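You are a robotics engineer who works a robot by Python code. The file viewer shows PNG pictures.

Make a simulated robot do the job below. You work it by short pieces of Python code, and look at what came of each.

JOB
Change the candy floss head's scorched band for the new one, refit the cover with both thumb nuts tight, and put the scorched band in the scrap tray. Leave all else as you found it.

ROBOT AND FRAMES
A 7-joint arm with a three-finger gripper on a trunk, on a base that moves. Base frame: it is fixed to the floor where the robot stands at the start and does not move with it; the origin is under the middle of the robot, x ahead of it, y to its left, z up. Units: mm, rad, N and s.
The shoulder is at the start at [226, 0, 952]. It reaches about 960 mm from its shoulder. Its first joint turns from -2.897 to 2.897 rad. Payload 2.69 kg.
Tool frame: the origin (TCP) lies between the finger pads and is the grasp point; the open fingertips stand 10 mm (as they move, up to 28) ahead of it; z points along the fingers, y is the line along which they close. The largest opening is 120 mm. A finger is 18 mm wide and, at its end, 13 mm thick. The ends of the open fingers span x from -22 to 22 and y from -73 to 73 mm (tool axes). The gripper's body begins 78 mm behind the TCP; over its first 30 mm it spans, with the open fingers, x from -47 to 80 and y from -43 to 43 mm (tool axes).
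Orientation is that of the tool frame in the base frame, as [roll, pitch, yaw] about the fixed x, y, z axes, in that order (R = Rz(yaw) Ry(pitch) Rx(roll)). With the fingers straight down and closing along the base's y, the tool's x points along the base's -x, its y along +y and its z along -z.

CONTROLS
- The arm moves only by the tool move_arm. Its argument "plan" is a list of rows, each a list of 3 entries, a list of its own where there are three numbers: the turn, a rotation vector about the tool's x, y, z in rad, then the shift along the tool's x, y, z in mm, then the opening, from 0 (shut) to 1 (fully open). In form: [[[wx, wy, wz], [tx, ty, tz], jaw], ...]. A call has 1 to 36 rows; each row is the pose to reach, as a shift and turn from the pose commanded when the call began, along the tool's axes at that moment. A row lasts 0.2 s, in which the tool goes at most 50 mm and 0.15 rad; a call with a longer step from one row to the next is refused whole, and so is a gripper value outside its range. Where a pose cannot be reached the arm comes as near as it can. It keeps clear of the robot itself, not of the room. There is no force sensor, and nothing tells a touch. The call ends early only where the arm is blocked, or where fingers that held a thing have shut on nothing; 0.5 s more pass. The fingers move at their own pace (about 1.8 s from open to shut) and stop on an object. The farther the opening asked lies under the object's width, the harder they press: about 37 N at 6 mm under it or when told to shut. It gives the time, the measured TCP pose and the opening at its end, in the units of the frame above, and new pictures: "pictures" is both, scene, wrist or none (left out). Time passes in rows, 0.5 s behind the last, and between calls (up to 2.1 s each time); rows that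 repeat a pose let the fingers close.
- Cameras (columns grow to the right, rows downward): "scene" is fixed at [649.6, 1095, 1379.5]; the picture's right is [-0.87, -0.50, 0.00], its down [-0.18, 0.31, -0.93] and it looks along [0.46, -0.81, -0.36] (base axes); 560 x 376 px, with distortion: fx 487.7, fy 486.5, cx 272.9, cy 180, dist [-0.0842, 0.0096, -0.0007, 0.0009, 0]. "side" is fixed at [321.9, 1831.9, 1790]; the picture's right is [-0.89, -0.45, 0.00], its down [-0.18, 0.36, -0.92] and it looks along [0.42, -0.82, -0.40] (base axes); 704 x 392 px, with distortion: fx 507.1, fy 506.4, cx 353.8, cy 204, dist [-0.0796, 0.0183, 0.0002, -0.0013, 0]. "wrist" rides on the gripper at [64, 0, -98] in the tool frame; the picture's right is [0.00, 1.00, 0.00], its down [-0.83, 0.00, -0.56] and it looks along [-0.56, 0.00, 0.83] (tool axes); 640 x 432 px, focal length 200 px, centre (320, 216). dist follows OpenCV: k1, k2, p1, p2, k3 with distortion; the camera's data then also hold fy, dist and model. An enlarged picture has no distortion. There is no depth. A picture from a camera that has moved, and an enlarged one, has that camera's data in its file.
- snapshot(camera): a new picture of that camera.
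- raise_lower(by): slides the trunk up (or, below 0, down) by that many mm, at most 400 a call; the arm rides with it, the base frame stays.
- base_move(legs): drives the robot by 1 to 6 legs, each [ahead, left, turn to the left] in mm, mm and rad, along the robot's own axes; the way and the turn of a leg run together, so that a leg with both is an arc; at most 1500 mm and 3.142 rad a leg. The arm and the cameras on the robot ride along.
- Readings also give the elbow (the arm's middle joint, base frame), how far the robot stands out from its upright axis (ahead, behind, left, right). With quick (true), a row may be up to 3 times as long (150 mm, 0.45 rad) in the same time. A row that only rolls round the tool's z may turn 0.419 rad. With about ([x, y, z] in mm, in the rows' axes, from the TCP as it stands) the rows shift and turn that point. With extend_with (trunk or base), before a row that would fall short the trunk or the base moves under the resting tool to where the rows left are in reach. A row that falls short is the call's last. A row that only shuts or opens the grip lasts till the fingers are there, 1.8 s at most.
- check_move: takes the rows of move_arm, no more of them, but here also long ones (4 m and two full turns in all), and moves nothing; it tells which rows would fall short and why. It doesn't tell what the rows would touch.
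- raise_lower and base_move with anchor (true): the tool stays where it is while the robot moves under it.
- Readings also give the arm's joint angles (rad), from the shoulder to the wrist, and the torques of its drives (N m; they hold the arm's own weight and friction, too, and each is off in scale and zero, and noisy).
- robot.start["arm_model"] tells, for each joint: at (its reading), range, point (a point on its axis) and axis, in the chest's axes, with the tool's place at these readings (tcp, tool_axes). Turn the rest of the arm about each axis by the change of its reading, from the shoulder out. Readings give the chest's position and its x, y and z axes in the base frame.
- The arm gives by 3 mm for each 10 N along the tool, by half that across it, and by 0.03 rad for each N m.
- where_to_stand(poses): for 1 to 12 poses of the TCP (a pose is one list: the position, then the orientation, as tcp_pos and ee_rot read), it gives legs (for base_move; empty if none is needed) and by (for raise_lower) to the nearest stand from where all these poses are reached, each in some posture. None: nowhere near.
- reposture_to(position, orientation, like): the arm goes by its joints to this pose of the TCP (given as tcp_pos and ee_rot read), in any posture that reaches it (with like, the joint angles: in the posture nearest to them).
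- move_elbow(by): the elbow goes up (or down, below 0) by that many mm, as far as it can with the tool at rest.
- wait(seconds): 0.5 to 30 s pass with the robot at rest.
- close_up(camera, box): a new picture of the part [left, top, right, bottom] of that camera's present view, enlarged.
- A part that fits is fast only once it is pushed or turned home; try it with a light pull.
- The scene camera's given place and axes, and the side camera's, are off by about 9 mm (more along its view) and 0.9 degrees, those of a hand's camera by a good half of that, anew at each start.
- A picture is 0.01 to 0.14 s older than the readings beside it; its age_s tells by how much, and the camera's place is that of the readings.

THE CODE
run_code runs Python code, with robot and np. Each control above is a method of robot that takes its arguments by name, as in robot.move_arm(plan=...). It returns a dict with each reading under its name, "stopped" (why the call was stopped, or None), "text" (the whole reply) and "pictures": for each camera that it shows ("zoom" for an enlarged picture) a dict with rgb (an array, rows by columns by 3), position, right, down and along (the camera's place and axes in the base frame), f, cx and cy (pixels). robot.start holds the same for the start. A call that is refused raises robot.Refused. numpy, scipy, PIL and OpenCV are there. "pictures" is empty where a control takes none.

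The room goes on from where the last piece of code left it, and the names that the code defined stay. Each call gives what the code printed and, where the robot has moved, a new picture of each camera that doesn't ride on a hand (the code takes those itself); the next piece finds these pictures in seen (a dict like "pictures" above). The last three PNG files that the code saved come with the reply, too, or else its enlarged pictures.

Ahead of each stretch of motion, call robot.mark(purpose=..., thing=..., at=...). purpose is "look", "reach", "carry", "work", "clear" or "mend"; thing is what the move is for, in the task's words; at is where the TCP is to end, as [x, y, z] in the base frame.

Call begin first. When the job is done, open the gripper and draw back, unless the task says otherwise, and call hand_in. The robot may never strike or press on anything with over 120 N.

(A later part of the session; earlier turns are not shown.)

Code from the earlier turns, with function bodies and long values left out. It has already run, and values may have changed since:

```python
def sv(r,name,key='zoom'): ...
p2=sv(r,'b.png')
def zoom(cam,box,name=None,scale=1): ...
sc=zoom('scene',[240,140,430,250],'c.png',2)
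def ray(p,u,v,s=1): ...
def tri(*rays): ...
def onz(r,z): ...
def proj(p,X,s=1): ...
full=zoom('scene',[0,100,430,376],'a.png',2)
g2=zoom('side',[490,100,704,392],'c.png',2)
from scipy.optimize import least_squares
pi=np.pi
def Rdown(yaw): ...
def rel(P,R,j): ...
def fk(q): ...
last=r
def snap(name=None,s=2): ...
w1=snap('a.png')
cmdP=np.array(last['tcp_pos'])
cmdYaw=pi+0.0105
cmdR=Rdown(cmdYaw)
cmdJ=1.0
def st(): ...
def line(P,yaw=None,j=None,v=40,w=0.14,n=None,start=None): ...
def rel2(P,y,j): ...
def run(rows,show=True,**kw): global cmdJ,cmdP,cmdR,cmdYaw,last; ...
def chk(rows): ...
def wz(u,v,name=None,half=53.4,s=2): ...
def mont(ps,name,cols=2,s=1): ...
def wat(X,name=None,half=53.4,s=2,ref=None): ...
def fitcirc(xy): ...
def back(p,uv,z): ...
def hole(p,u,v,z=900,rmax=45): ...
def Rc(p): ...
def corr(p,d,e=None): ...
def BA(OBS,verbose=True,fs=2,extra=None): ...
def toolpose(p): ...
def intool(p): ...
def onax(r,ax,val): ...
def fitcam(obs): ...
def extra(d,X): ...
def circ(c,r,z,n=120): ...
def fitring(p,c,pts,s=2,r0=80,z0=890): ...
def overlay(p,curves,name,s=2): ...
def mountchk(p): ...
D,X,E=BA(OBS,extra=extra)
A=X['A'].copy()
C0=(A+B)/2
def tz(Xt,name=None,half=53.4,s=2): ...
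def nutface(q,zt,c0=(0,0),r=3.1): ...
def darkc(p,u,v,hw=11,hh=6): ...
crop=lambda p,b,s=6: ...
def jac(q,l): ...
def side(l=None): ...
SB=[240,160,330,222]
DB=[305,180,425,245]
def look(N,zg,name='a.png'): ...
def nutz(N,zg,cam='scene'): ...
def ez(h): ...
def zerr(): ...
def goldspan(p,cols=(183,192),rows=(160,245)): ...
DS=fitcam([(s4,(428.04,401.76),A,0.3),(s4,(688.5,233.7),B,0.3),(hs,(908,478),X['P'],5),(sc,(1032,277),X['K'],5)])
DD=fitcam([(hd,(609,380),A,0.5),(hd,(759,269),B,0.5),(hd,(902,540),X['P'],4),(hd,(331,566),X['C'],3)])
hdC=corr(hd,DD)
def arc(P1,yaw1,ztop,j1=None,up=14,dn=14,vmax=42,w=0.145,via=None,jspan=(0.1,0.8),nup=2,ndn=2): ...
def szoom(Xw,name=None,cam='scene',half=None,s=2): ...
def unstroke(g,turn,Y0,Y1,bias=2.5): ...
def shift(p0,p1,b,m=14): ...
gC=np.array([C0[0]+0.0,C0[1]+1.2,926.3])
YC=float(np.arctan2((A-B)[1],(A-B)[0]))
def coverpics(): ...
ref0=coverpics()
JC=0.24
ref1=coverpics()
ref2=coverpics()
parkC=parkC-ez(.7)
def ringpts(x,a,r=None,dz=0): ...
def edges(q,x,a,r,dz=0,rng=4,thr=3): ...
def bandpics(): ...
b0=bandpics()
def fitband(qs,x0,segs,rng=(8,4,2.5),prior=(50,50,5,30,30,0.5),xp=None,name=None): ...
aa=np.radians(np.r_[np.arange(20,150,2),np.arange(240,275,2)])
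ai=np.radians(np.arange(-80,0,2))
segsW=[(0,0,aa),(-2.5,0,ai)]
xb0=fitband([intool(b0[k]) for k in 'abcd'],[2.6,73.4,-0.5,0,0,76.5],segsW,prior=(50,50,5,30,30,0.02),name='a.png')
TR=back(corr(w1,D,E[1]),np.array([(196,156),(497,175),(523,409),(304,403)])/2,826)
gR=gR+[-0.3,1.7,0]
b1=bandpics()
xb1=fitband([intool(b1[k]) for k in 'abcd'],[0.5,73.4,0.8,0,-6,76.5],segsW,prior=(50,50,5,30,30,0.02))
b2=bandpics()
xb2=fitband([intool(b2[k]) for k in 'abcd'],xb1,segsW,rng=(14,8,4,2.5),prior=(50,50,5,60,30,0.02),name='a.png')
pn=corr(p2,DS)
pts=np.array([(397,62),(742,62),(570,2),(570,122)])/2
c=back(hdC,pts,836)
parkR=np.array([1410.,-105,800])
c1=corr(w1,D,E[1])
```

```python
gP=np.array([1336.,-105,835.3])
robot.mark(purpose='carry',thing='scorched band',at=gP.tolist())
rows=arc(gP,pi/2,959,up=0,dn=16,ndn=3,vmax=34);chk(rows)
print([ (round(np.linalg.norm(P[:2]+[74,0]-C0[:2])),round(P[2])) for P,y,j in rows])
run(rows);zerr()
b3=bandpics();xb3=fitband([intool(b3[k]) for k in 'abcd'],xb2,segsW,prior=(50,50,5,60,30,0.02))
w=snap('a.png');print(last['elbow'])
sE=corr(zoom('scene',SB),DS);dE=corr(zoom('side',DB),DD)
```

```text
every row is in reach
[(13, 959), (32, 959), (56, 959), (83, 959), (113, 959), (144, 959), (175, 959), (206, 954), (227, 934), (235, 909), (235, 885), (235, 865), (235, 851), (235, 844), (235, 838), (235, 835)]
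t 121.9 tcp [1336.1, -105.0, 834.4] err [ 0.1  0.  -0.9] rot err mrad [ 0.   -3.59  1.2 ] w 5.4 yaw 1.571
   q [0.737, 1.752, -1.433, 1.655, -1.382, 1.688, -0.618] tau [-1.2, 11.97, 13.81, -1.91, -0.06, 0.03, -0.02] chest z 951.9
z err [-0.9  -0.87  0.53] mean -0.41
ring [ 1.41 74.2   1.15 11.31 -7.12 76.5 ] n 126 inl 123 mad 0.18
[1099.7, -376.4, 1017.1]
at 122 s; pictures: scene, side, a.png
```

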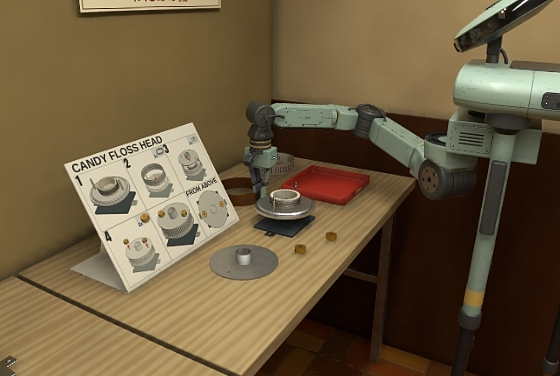

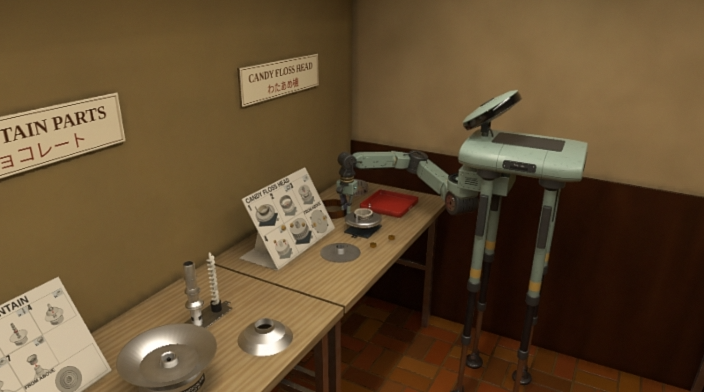

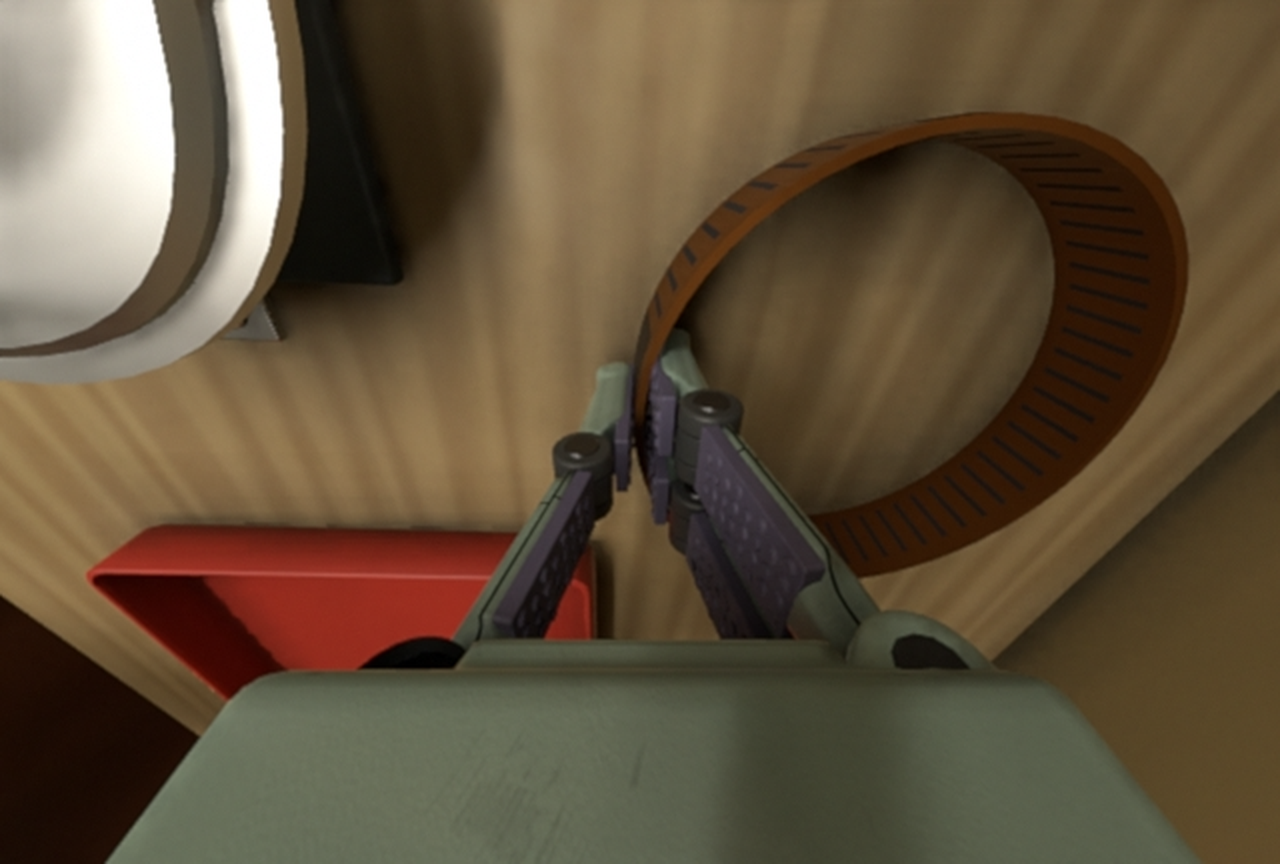

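```python
Wc=tri(ray(corr(w1,D,E[1]),108,692,2),ray(corr(full,DS),713,26,2));print('wall corner',Wc)
print('wall',onz(ray(corr(full,DS),1119,69,2),Wc[0][2]),onz(ray(corr(g2,DD),1100,220,2),Wc[0][2]))
gN=np.array([1376.,-391,834.6])
assert Wc[0][1]<-540
robot.mark(purpose='clear',thing='scorched band',at=(gP-ez(.7)).tolist())
gP=gP-ez(.7)
run([(gP,pi/2,0),(gP,pi/2,0.2)],show=False)
b4=bandpics();xb4=fitband([intool(b4[k]) for k in 'abcd'],xb2,segsW,prior=(50,50,5,60,30,0.02))
robot.mark(purpose='reach',thing='new band',at=gN.tolist())
rows=arc(gN+ez(42),pi/2,892,up=34,dn=0,nup=3,vmax=45);chk(rows)
run(rows);print(last['elbow'])
n0=bandpics();w=snap('a.png')
```

```text
wall corner (array([1598.76, -644.56,  995.64]), [1.0, 1.0])
wall [ 960.8  -655.2   995.64] [ 216.79 -629.28  995.64]
ring [ 1.35 74.17  0.46  7.65 -2.64 76.5 ] n 129 inl 125 mad 0.19
every row is in reach
t 125.5 tcp [1376.4, -392.8, 875.7] err [ 0.4 -1.8 -0.9] rot err mrad [ 3.   -3.59  0.2 ] w 24.1 yaw 1.571
   q [1.033, 1.796, -1.443, 1.246, -1.393, 1.758, -1.316] tau [-1.46, 15.13, 12.47, -1.31, -0.03, -0.1, 0.0] chest z 951.9
[1026.6, -446.9, 1036.4]
at 126 s; pictures: scene, side, a.png
```

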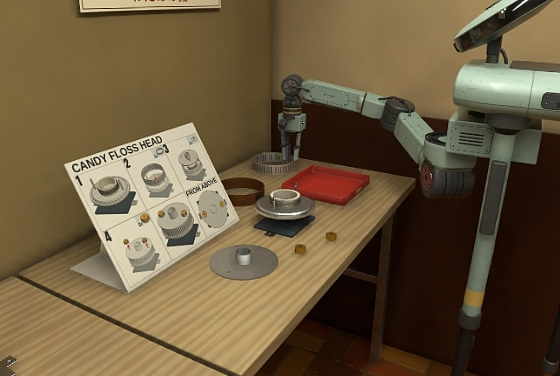

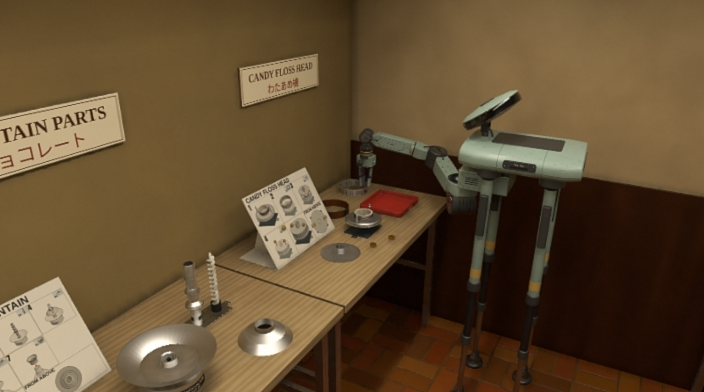

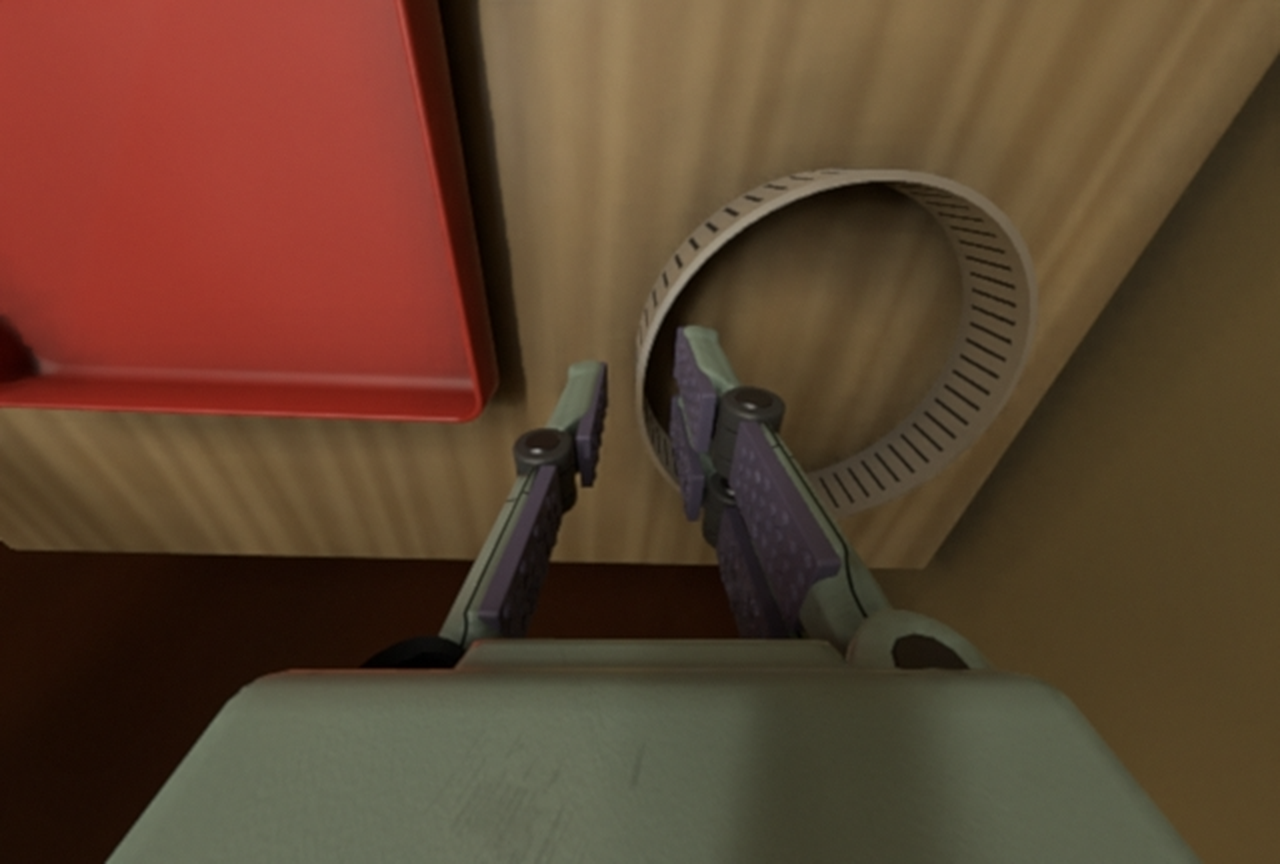

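```python
pts=np.array([(636,390),(1038,300),(880,168),(960,453),(850,514),(1000,213)])/2
c=fitcirc(back(intool(w),pts,42)[:,:2]);print(c)
xn0=fitband([intool(n0[k]) for k in 'abcd'],[c[0][0],c[0][1],42,5,-4,76.5],segsW,rng=(5,3,2.5),prior=(50,50,5,10,10,0.02),name='a.png')
```

```text
(array([-8.34, 74.66, 76.45]), np.float64(0.3262434380409671))
ring [-8.99 74.55 40.49  6.94 -5.88 76.5 ] n 111 inl 110 mad 0.10
at 126 s; pictures: a.png
```

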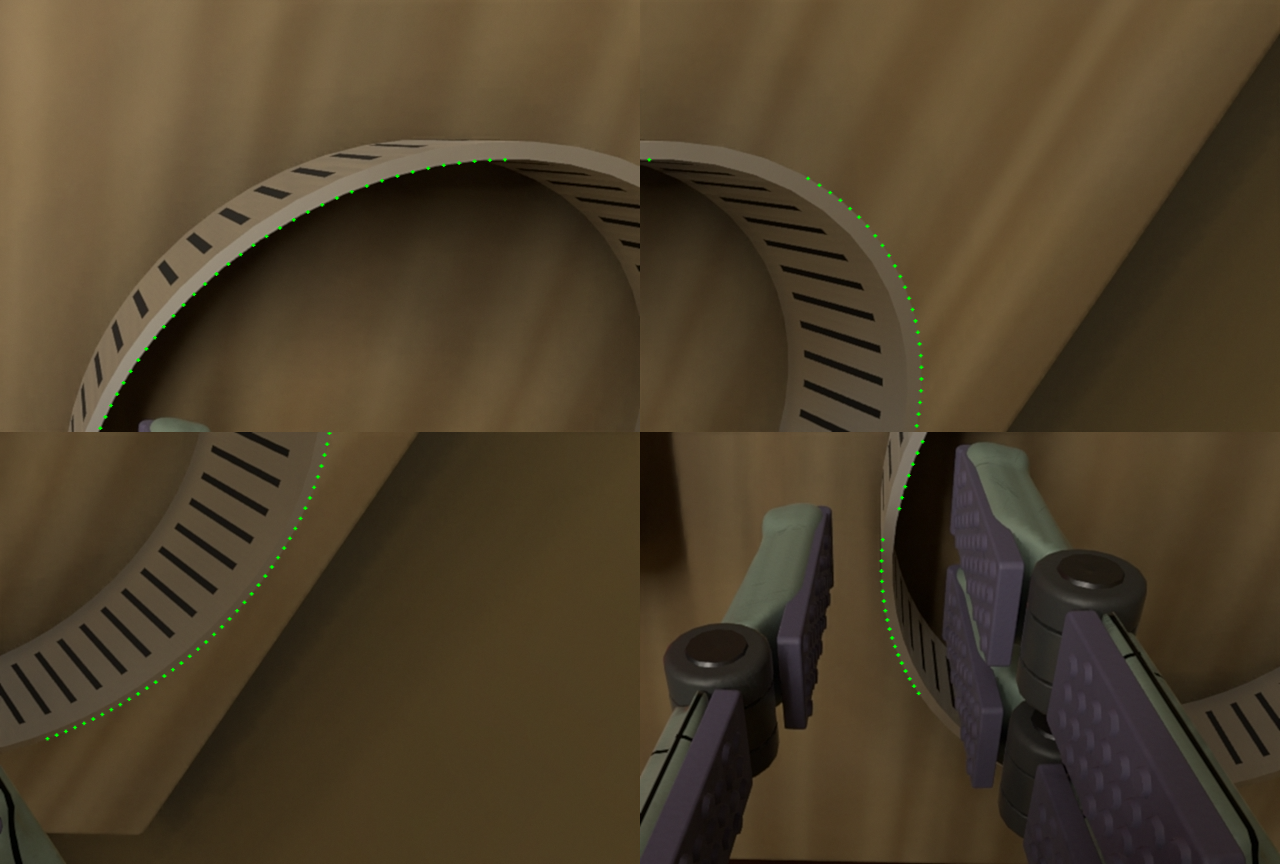

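```python
gN=cmdP+cmdR@(xn0[:3]-[1.4,74.1,0.7]);print(gN)
h=cmdP[2]-gN[2]
rows=[(gN+ez(h*.82)+[0,4,0],pi/2,.2),(gN+ez(h*.52)+[0,.5,0],pi/2,.2),(gN+ez(h*.2),pi/2,.2),(gN,pi/2,.2),(gN,pi/2,0)]
run(rows)
n1=bandpics();xn1=fitband([intool(n1[k]) for k in 'abcd'],xb2,segsW,rng=(7,4,2.5),prior=(50,50,5,60,30,0.02),name='a.png')
```

```text
[1376.45 -401.39  836.81]
t 127.6 tcp [1376.5, -401.0, 834.1] err [ 0.05  0.39 -2.71] rot err mrad [ 1.   -3.59 -0.8 ] w 5.0 yaw 1.571
   q [1.054, 1.744, -1.48, 1.274, -1.431, 1.703, -1.325] tau [-1.51, 14.94, 12.97, -1.29, 0.0, -0.04, -0.02] chest z 951.9
ring [ 1.27 74.01  0.74  8.42 -2.99 76.5 ] n 115 inl 114 mad 0.19
at 128 s; pictures: scene, side, a.png
```

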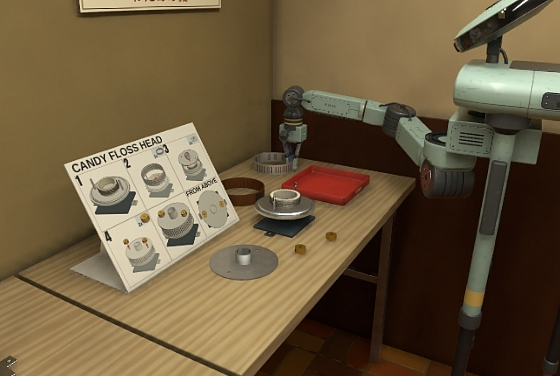

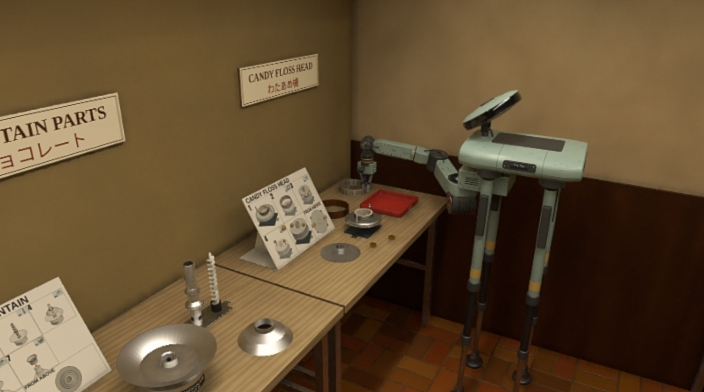

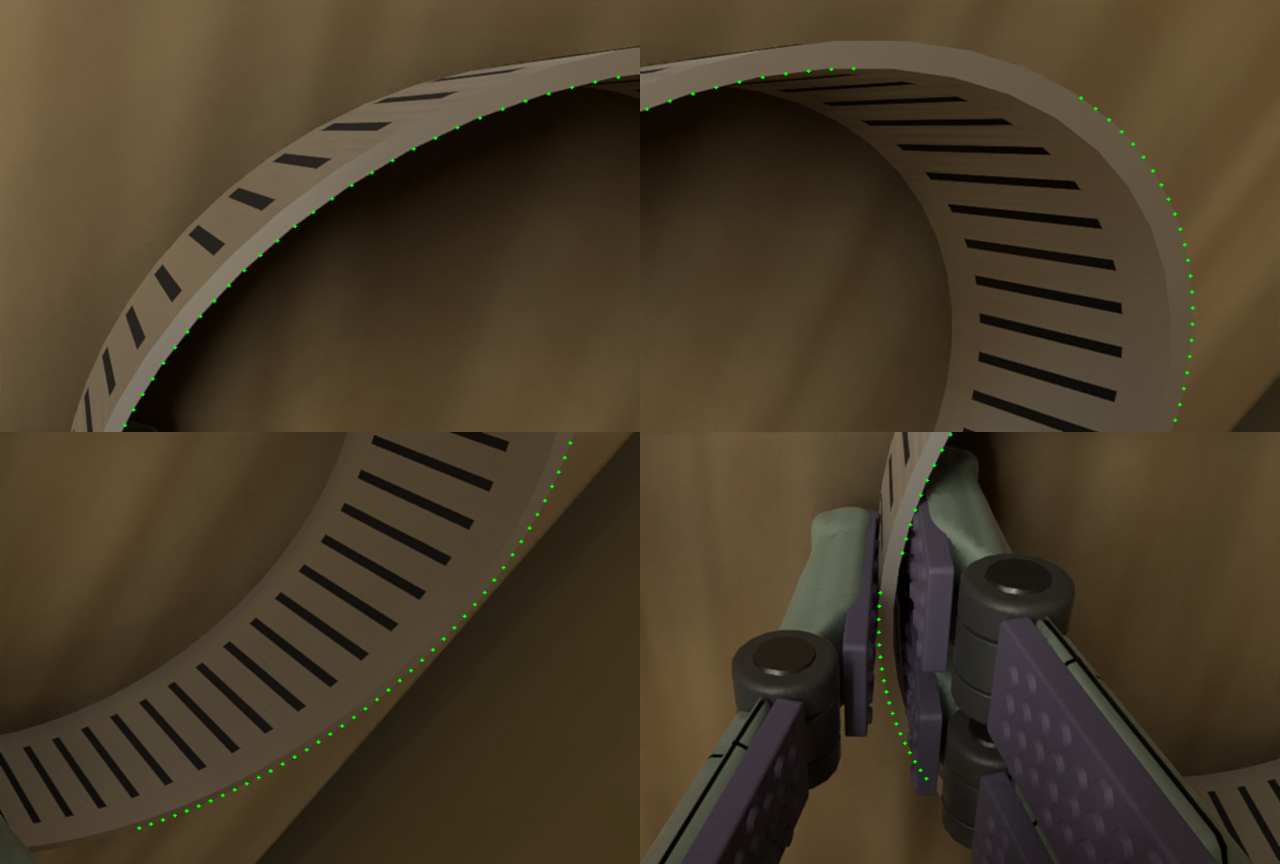

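```python
gS=gR+[-0.3,-1.0,0]
robot.mark(purpose='carry',thing='new band',at=gS.tolist())
rows=arc(gS+ez(10),pi/2,968,up=14,dn=48,ndn=4,vmax=42);chk(rows)
print([ (round(np.linalg.norm(P[:2]+[74,0]-C0[:2])),round(P[2])) for P,y,j in rows])
run(rows);zerr()
n2=bandpics();xn2=fitband([intool(n2[k]) for k in 'abcd'],xn1,segsW,rng=(6,4,2.5),prior=(50,50,5,60,30,0.02))
def fitscene(pics,z,name=None,r=76.5):
    far=np.radians(np.arange(215,385,3));near=np.radians(np.arange(45,150,3))
    return fitband([pics['s']],[C0[0],C0[1],z,0,0,r],[(0,0,far),(0,-35.7,near)],rng=(4,2.5),prior=(50,50,0.01,0.1,0.1,0.01),name=name)
fitscene(b0,891.7);fitscene(b1,891.7);fitscene(n2,901.2)
mont([n2['a'],n2['b'],b1['a'],b1['b']],'a.png');mont([n2['s']],'b.png',1,2)
```

```text
every row is in reach
[(473, 842), (473, 851), (473, 868), (473, 891), (473, 918), (463, 947), (436, 965), (399, 968), (360, 968), (320, 968), (279, 968), (239, 968), (198, 968), (160, 968), (123, 968), (89, 968), (58, 968), (31, 967), (9, 962), (2, 949), (2, 932), (2, 918), (2, 907), (2, 901)]
t 133.0 tcp [1125.6, 0.7, 900.9] err [ 0.28 -0.68 -0.1 ] rot err mrad [ 3.   -2.59 -0.8 ] w 5.0 yaw 1.571
   q [0.712, 1.927, -1.199, 2.169, -1.072, 1.655, -0.014] tau [-2.15, 8.66, 10.98, -5.47, 0.03, 0.05, -0.07] chest z 951.9
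z err [-0.1  -0.16  0.52] mean 0.09
ring [ 1.39 74.08  0.88  9.32 -3.21 76.5 ] n 127 inl 121 mad 0.20
ring [1199.52   -0.24  891.7    -0.02    0.01   76.5 ] n 87 inl 81 mad 0.19
ring [1200.25    1.06  891.7    -0.01    0.02   76.5 ] n 75 inl 72 mad 0.16
ring [1200.51   -0.02  901.2     0.07    0.05   76.5 ] n 86 inl 59 mad 0.59
at 133 s; pictures: scene, side, a.png, b.png
```

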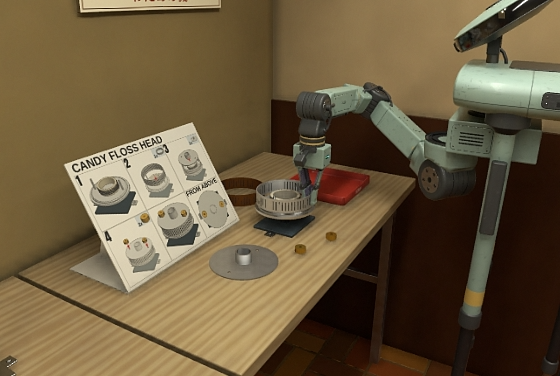

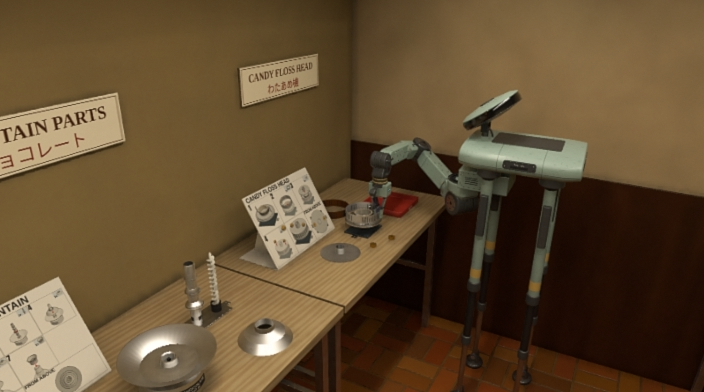

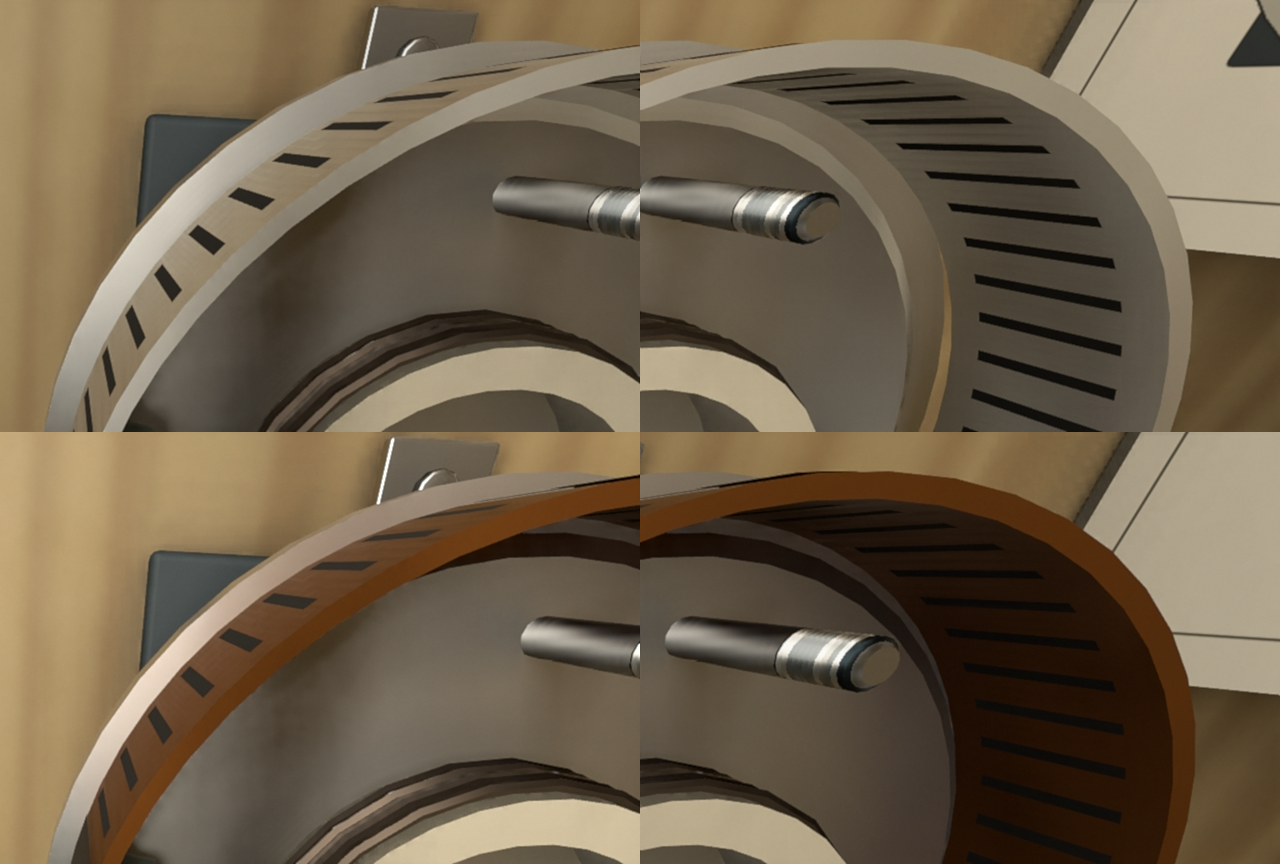

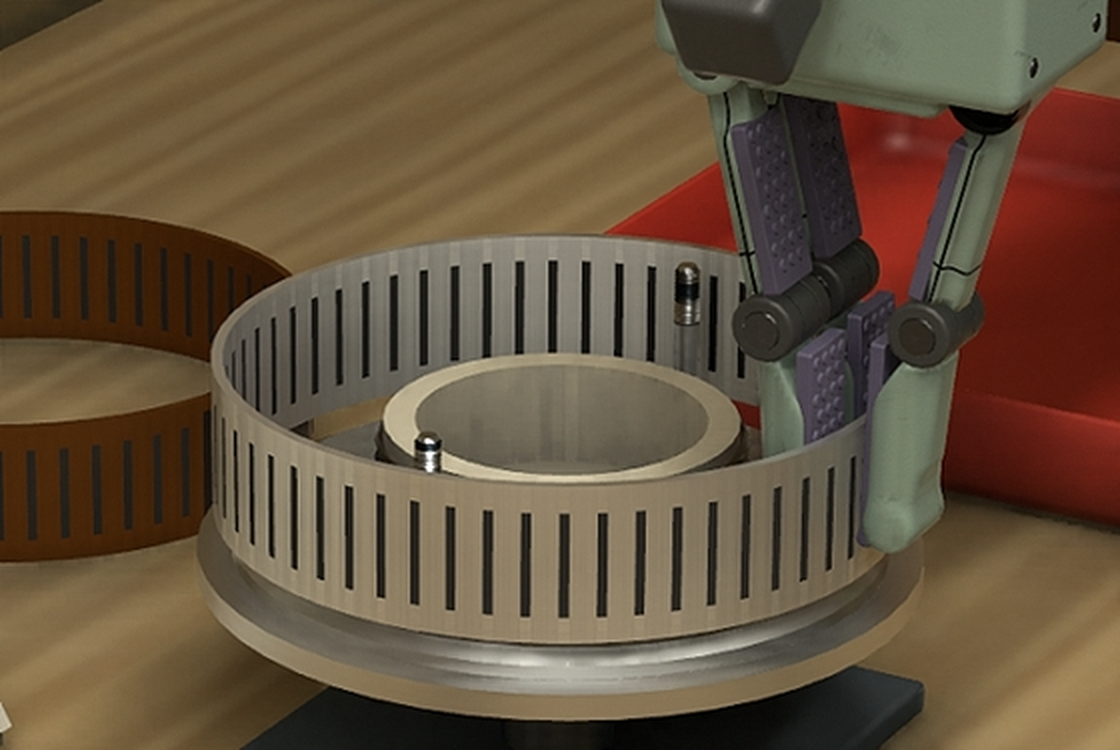

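```python
segH=[(0,0,np.radians(np.arange(-50,150,3)))]
h0=fitband([intool(b0[k]) for k in 'abcd'],[2.1,73.2,6.6,xb0[3],xb0[4],39.8],segH,rng=(5,3,2.5),prior=(50,50,0.05,1,1,2))
h2=fitband([intool(n2[k]) for k in 'abcd'],[1.1,73.2,16.2,4,-5,h0[5]],segH,rng=(5,3,2.5),prior=(50,50,5,2,2,0.01),name='a.png')
print('old band - heater',xb0[:3]-h0[:3],'new band - heater',xn2[:3]-h2[:3])
```

```text
ring [ 2.1  73.1   6.6   1.95 -7.08 39.52] n 79 inl 79 mad 0.21
ring [ 0.42 73.74 17.15  4.19 -4.96 39.52] n 80 inl 80 mad 0.20
old band - heater [ 0.04  0.08 -5.75] new band - heater [  0.97   0.35 -16.27]
at 133 s; pictures: a.png
```

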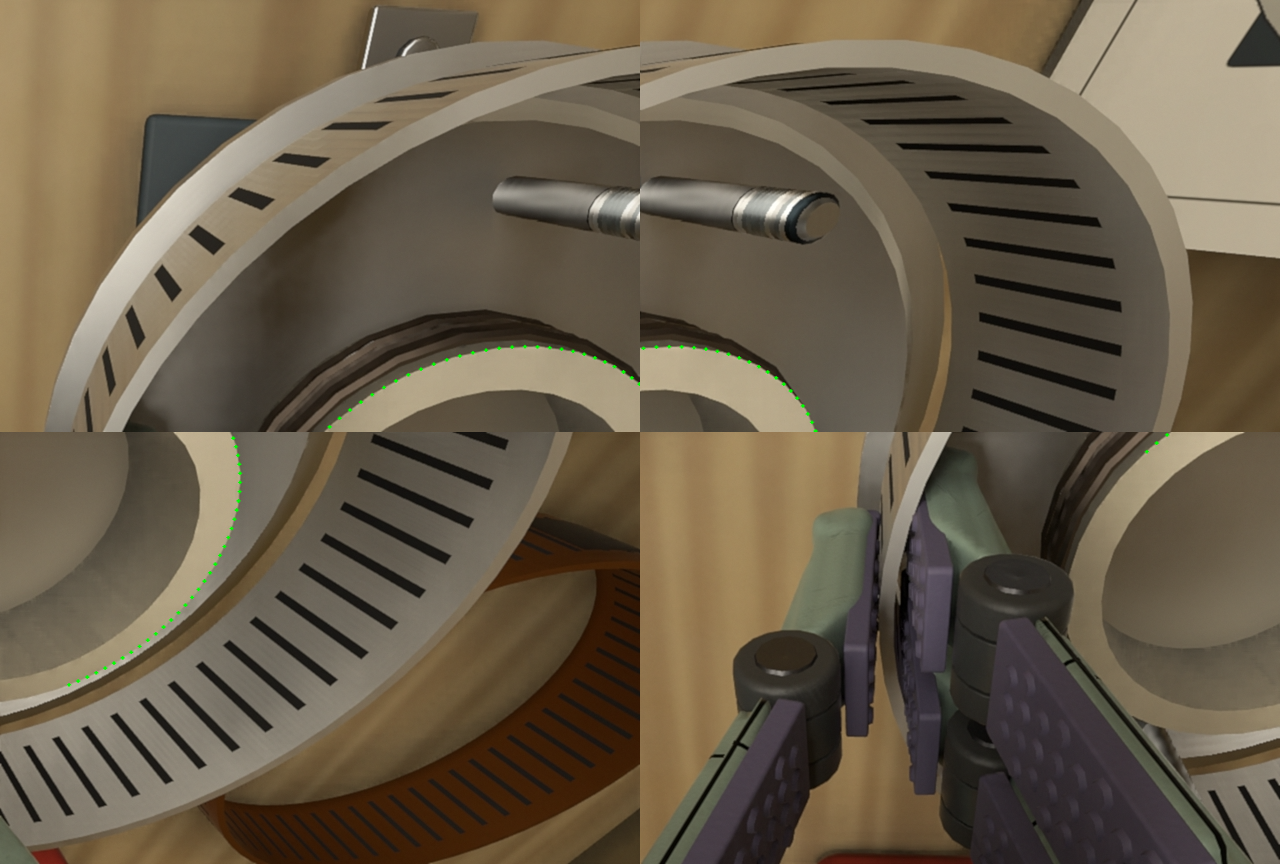

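```python
gS=cmdP+np.array([-0.4,-0.9,-11.2]);print(gS)
run([(gS+ez(7),pi/2,0),(gS+ez(3),pi/2,0),(gS,pi/2,0)]);zerr()
n3=bandpics();xn3=fitband([intool(n3[k]) for k in 'abcd'],xn2,segsW,rng=(6,4,2.5),prior=(50,50,5,60,30,0.02))
h3=fitband([intool(n3[k]) for k in 'abcd'],[1.3,74,6.5,4,-5,h0[5]],segH,rng=(5,3,2.5),prior=(50,50,5,2,2,0.01))
print('new band - heater',xn3[:3]-h3[:3]);fitscene(n3,891.7)
mont([n3['s']],'b.png',1,2)
```

```text
[1124.92    0.48  889.8 ]
t 133.9 tcp [1124.1, -1.4, 890.5] err [-0.82 -1.88  0.7 ] rot err mrad [ 1.   -3.59  1.2 ] w 5.0 yaw 1.571
   q [0.717, 1.916, -1.218, 2.189, -1.091, 1.639, -0.009] tau [-1.22, 7.68, 10.33, -3.87, 0.17, 0.07, -0.06] chest z 952.1
z err [0.7  1.23 1.39] mean 1.11
ring [ 1.39 74.02  0.7   6.73 -3.05 76.5 ] n 126 inl 122 mad 0.21
ring [ 1.07 73.97  7.17  5.62 -5.16 39.52] n 78 inl 78 mad 0.21
new band - heater [ 0.32  0.05 -6.48]
ring [1199.97    0.12  891.7     0.01   -0.01   76.5 ] n 82 inl 67 mad 0.32
at 134 s; pictures: scene, side, b.png
```

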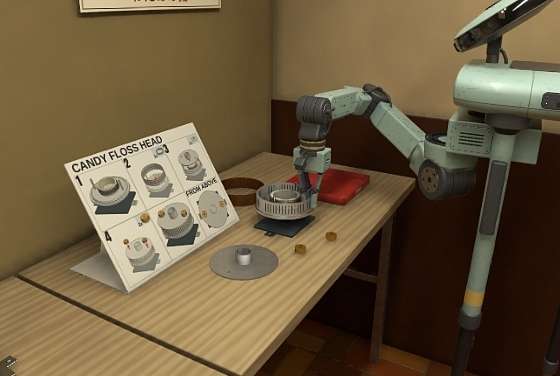

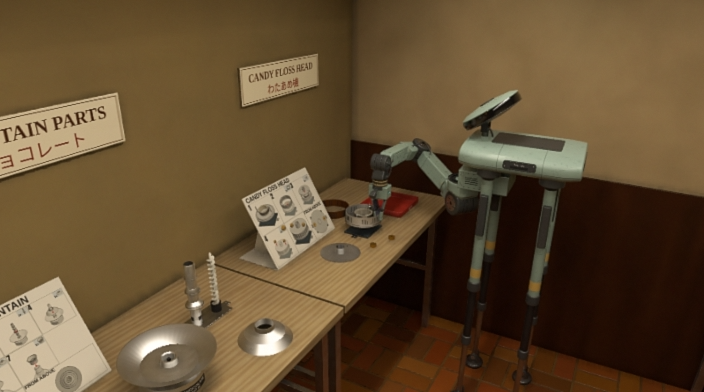

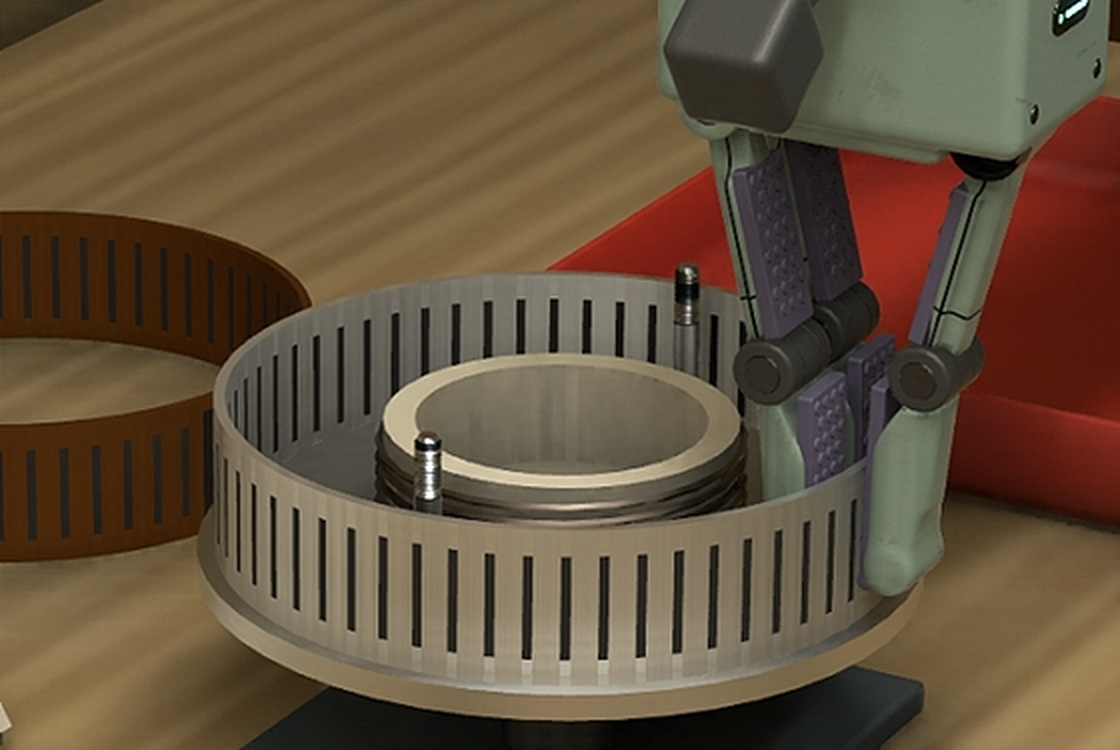

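```python
robot.mark(purpose='clear',thing='new band',at=gS.tolist())
run([(gS,pi/2,0.18)],show=False)
n4=bandpics();xn4=fitband([intool(n4[k]) for k in 'abcd'],xn3,segsW,rng=(6,4,2.5),prior=(50,50,5,60,30,0.02))
h4=fitband([intool(n4[k]) for k in 'abcd'],[1.3,74,6,xn4[3],xn4[4],h0[5]],segH,rng=(5,3,2.5),prior=(50,50,5,2,2,0.01));print(xn4[:3]-h4[:3])
robot.mark(purpose='reach',thing='cover',at=parkC.tolist())
gC2=parkC+[0,0,0.3]
rows=arc(gC2,YC,957,j1=0.43,up=38,nup=3,dn=28,ndn=3,jspan=(0.25,0.8));chk(rows)
print([ (round(np.linalg.norm(P[:2]-C0[:2])),round(np.linalg.norm(P[:2]-A[:2])),round(P[2])) for P,y,j in rows])
run(rows)
ref5=coverpics()
fitscene(ref5,891.7)
mont([ref5['A'],ref5['B'],ref5['T'],ref5['s']],'a.png')
```

```text
ring [ 1.47 74.36  0.28  8.12 -2.34 76.5 ] n 129 inl 126 mad 0.20
ring [ 1.54 74.4   6.4   8.27 -3.39 39.52] n 77 inl 76 mad 0.21
[-0.07 -0.04 -6.11]
every row is in reach
[(75, 96, 897), (75, 96, 910), (75, 96, 928), (73, 91, 944), (73, 75, 954), (83, 61, 957), (105, 61, 957), (134, 80, 957), (167, 110, 957), (201, 143, 954), (227, 168, 934), (235, 176, 905), (236, 176, 880), (236, 176, 862), (236, 176, 849), (236, 176, 839), (236, 176, 834)]
t 138.6 tcp [1188.1, 235.5, 835.2] err [0.1 0.5 1.1] rot err mrad [-1.06 -2.57  2.34] w 51.3 yaw 1.548
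   q [-0.007, 1.866, -1.562, 1.559, -1.278, 1.583, 0.028] tau [-2.22, 12.47, 12.89, -3.07, -0.02, 0.0, -0.12] chest z 952.0
ring [1199.39   -0.53  891.7    -0.02    0.     76.51] n 83 inl 64 mad 0.36
at 139 s; pictures: scene, side, a.png
```

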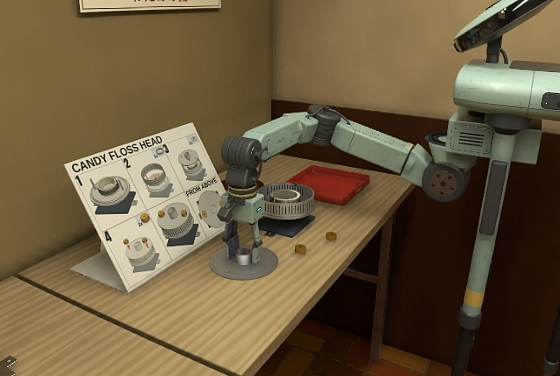

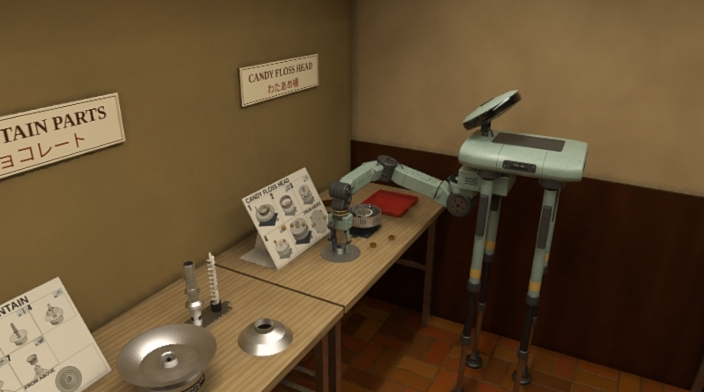

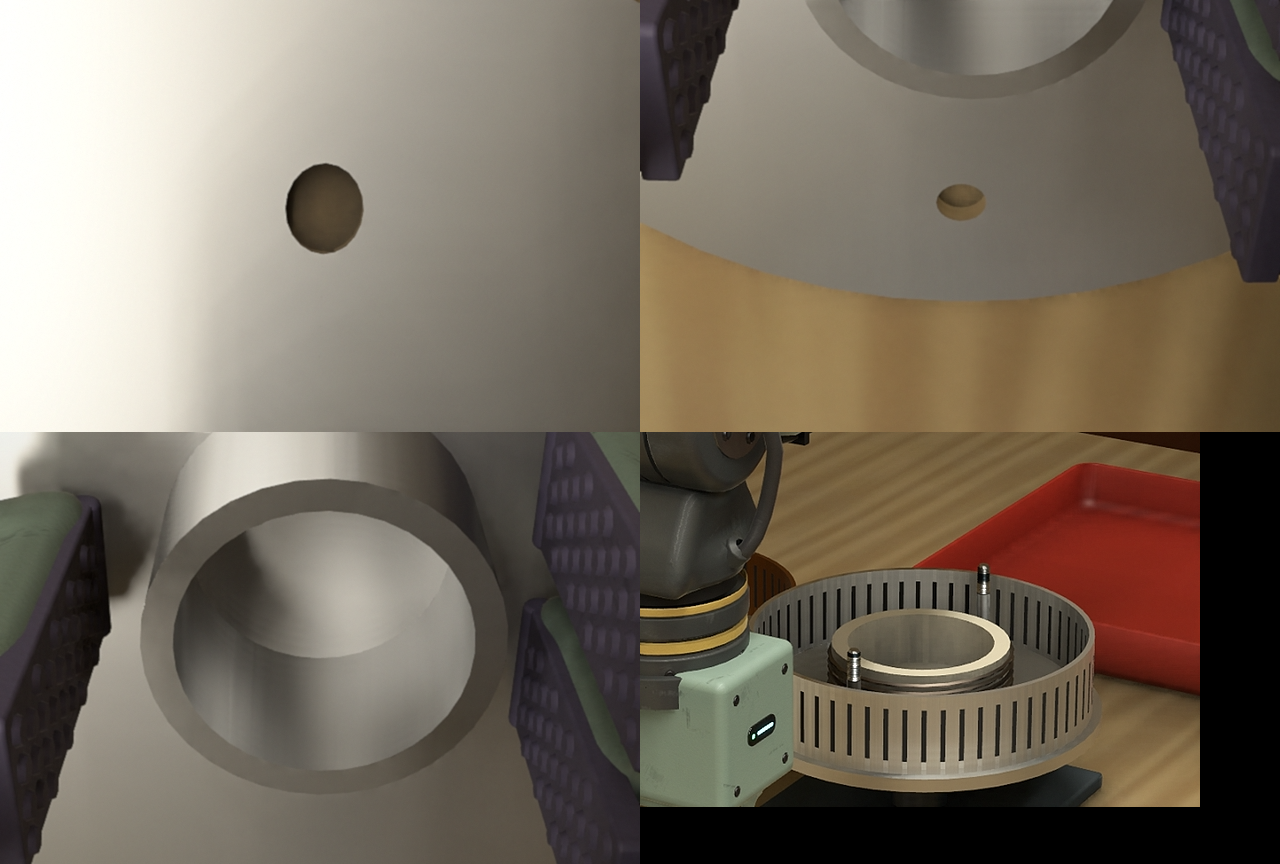

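```python
gC2=gC2+[0.3,0.9,0]
robot.mark(purpose='carry',thing='cover',at=gC.tolist())
run([(gC2,YC,cmdJ),(gC2,YC,JC)],show=False)
rows=arc(gC+ez(17),YC,974,up=12,dn=10,ndn=2,vmax=36);chk(rows)
print([ (round(np.linalg.norm(P[:2]-C0[:2])),round(P[2])) for P,y,j in rows])
assert 36<last['width']<40
run(rows);zerr()
ref6=coverpics()
mont([ref6['A'],ref6['B'],ref2['A'],ref2['B']],'a.png');mont([ref6['s']],'b.png',1,2)
```

```text
every row is in reach
[(236, 838), (236, 846), (236, 861), (236, 883), (236, 908), (234, 938), (216, 964), (184, 974), (150, 974), (116, 974), (84, 974), (55, 974), (29, 972), (9, 966), (1, 953), (1, 947), (1, 943)]
t 143.5 tcp [1199.5, -0.1, 942.6] err [-0.02 -0.98 -0.7 ] rot err mrad [-1.06 -2.57  2.34] w 38.1 yaw 1.548
   q [0.641, 1.925, -1.203, 1.894, -1.11, 1.782, -0.171] tau [-1.39, 9.81, 13.31, -4.77, -0.01, -0.07, -0.03] chest z 951.9
z err [-0.7  -0.4   0.68] mean -0.14
at 143 s; pictures: scene, side, a.png, b.png
```

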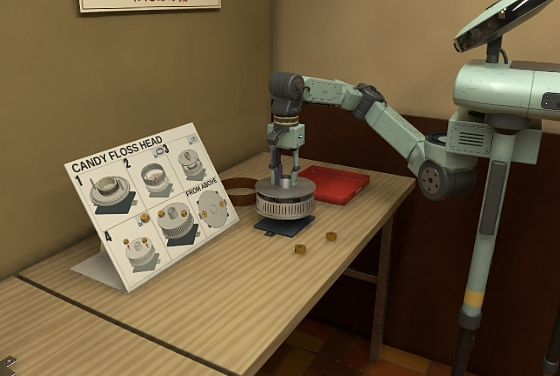

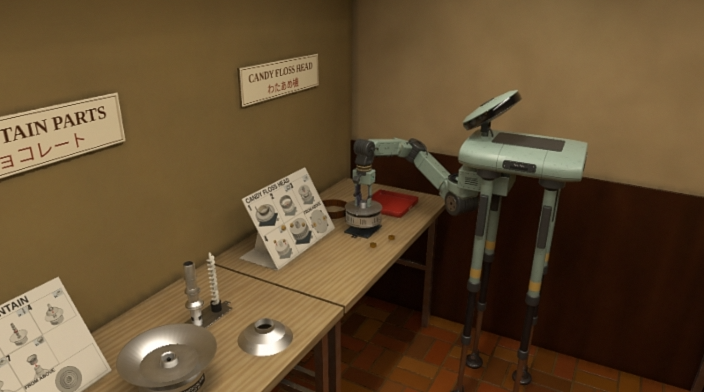

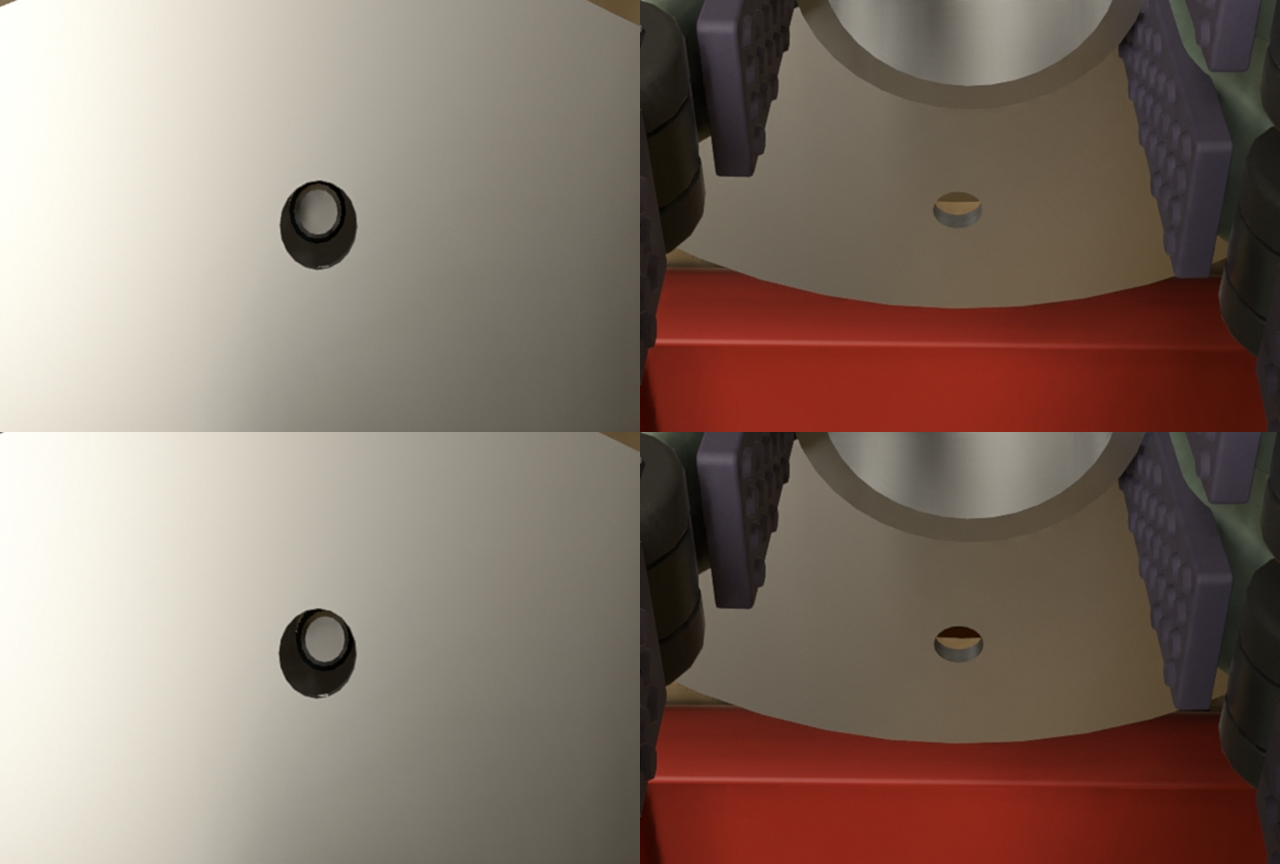

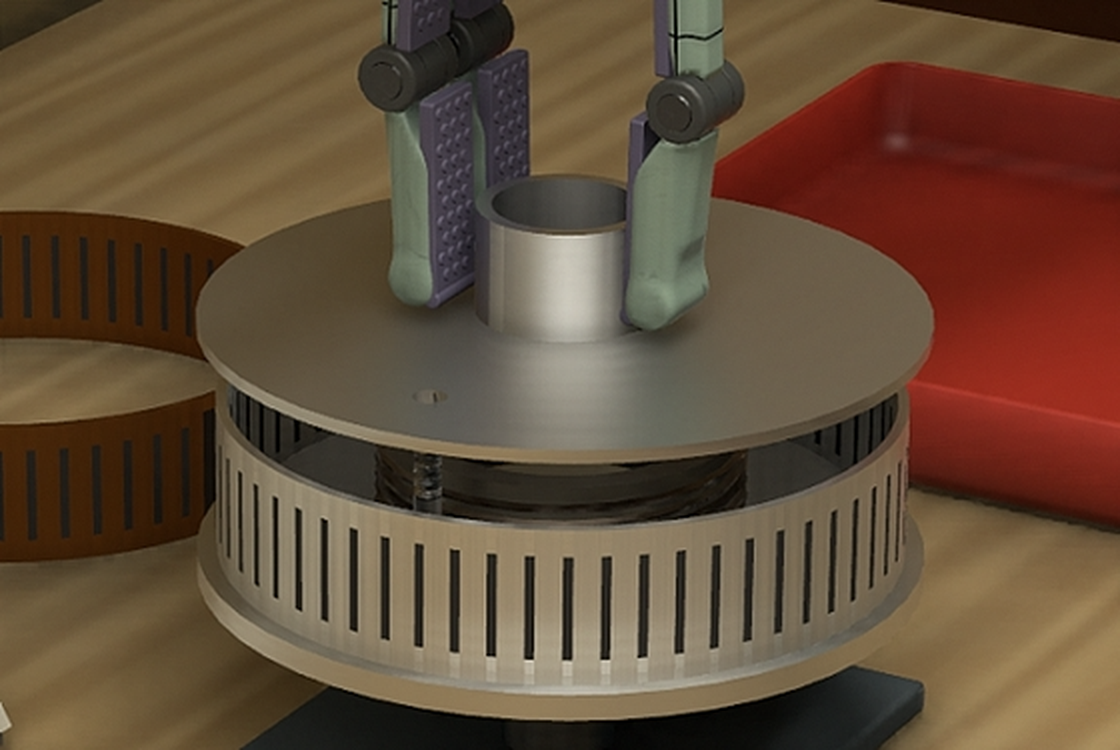

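```python
def fitcover(pics,z):
    far=np.radians(np.arange(205,392,3));near=np.radians(np.arange(35,200,3))
    return fitband([pics['s']],[C0[0],C0[1],z,0,0,81.2],[(0,0,far),(0,-3.1,near)],rng=(4,2.5),prior=(50,1,2,5,5,0.01))
for r_,z in((ref0,894.8),(ref1,894.8),(ref2,911),(ref6,912)): fitcover(r_,z)
q=intool(ref6['A']);print('hole',back(q,[(318.5,225)],31.5),'stud',back(q,[(319,211)],40),'far hole',back(intool(ref6['B']),[(317.5,210)],31.5))
q=intool(ref0['A']);print('ref0 hole',back(q,[(321,219)],31.5),'stud',back(q,[(322,225.5)],22.7),'far hole',back(intool(ref0['B']),[(320.5,208)],31.5))
print('card shift',shift(ref2['card'],ref6['card'],(60,150,400,400)))
```

```text
ring [1199.74   -0.82  894.52   -0.58    2.08   81.2 ] n 105 inl 99 mad 0.09
ring [1199.5    -0.95  894.44   -0.39    2.11   81.2 ] n 105 inl 99 mad 0.09
ring [1198.8    -1.42  910.43    0.28    2.33   81.2 ] n 105 inl 103 mad 0.07
ring [1199.56   -1.03  911.49    0.45    2.75   81.2 ] n 106 inl 102 mad 0.09
hole [[58.6  -0.11 31.5 ]] stud [[59.25  0.08 40.  ]] far hole [[-58.6   -0.41  31.5 ]]
ref0 hole [[59.11  0.11 31.5 ]] stud [[59.18  0.02 22.7 ]] far hole [[-58.18   0.03  31.5 ]]
card shift [-10.75   3.75]
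at 143 s; pictures: none, as the robot has not moved
```

```python
gC3=gC+[0.2,0.3,-1.0]
run([(gC3+ez(h),YC,JC) for h in (15,12,8,4,0)]);zerr()
ref7=coverpics();fitcover(ref7,894.8)
mont([ref7['A'],ref7['B']],'a.png');mont([ref7['s']],'b.png',1,2)
```

```text
t 144.6 tcp [1200.6, -0.3, 926.0] err [ 0.88 -1.48  0.7 ] rot err mrad [-1.06 -2.57  2.34] w 38.1 yaw 1.548
   q [0.644, 1.906, -1.229, 1.92, -1.134, 1.758, -0.164] tau [-1.99, 9.47, 10.91, -4.03, -0.04, 0.11, -0.07] chest z 952.0
z err [0.7  1.55 2.11] mean 1.45
ring [1199.47   -1.06  895.94    1.2     2.73   81.2 ] n 98 inl 88 mad 0.08
at 145 s; pictures: scene, side, a.png, b.png
```

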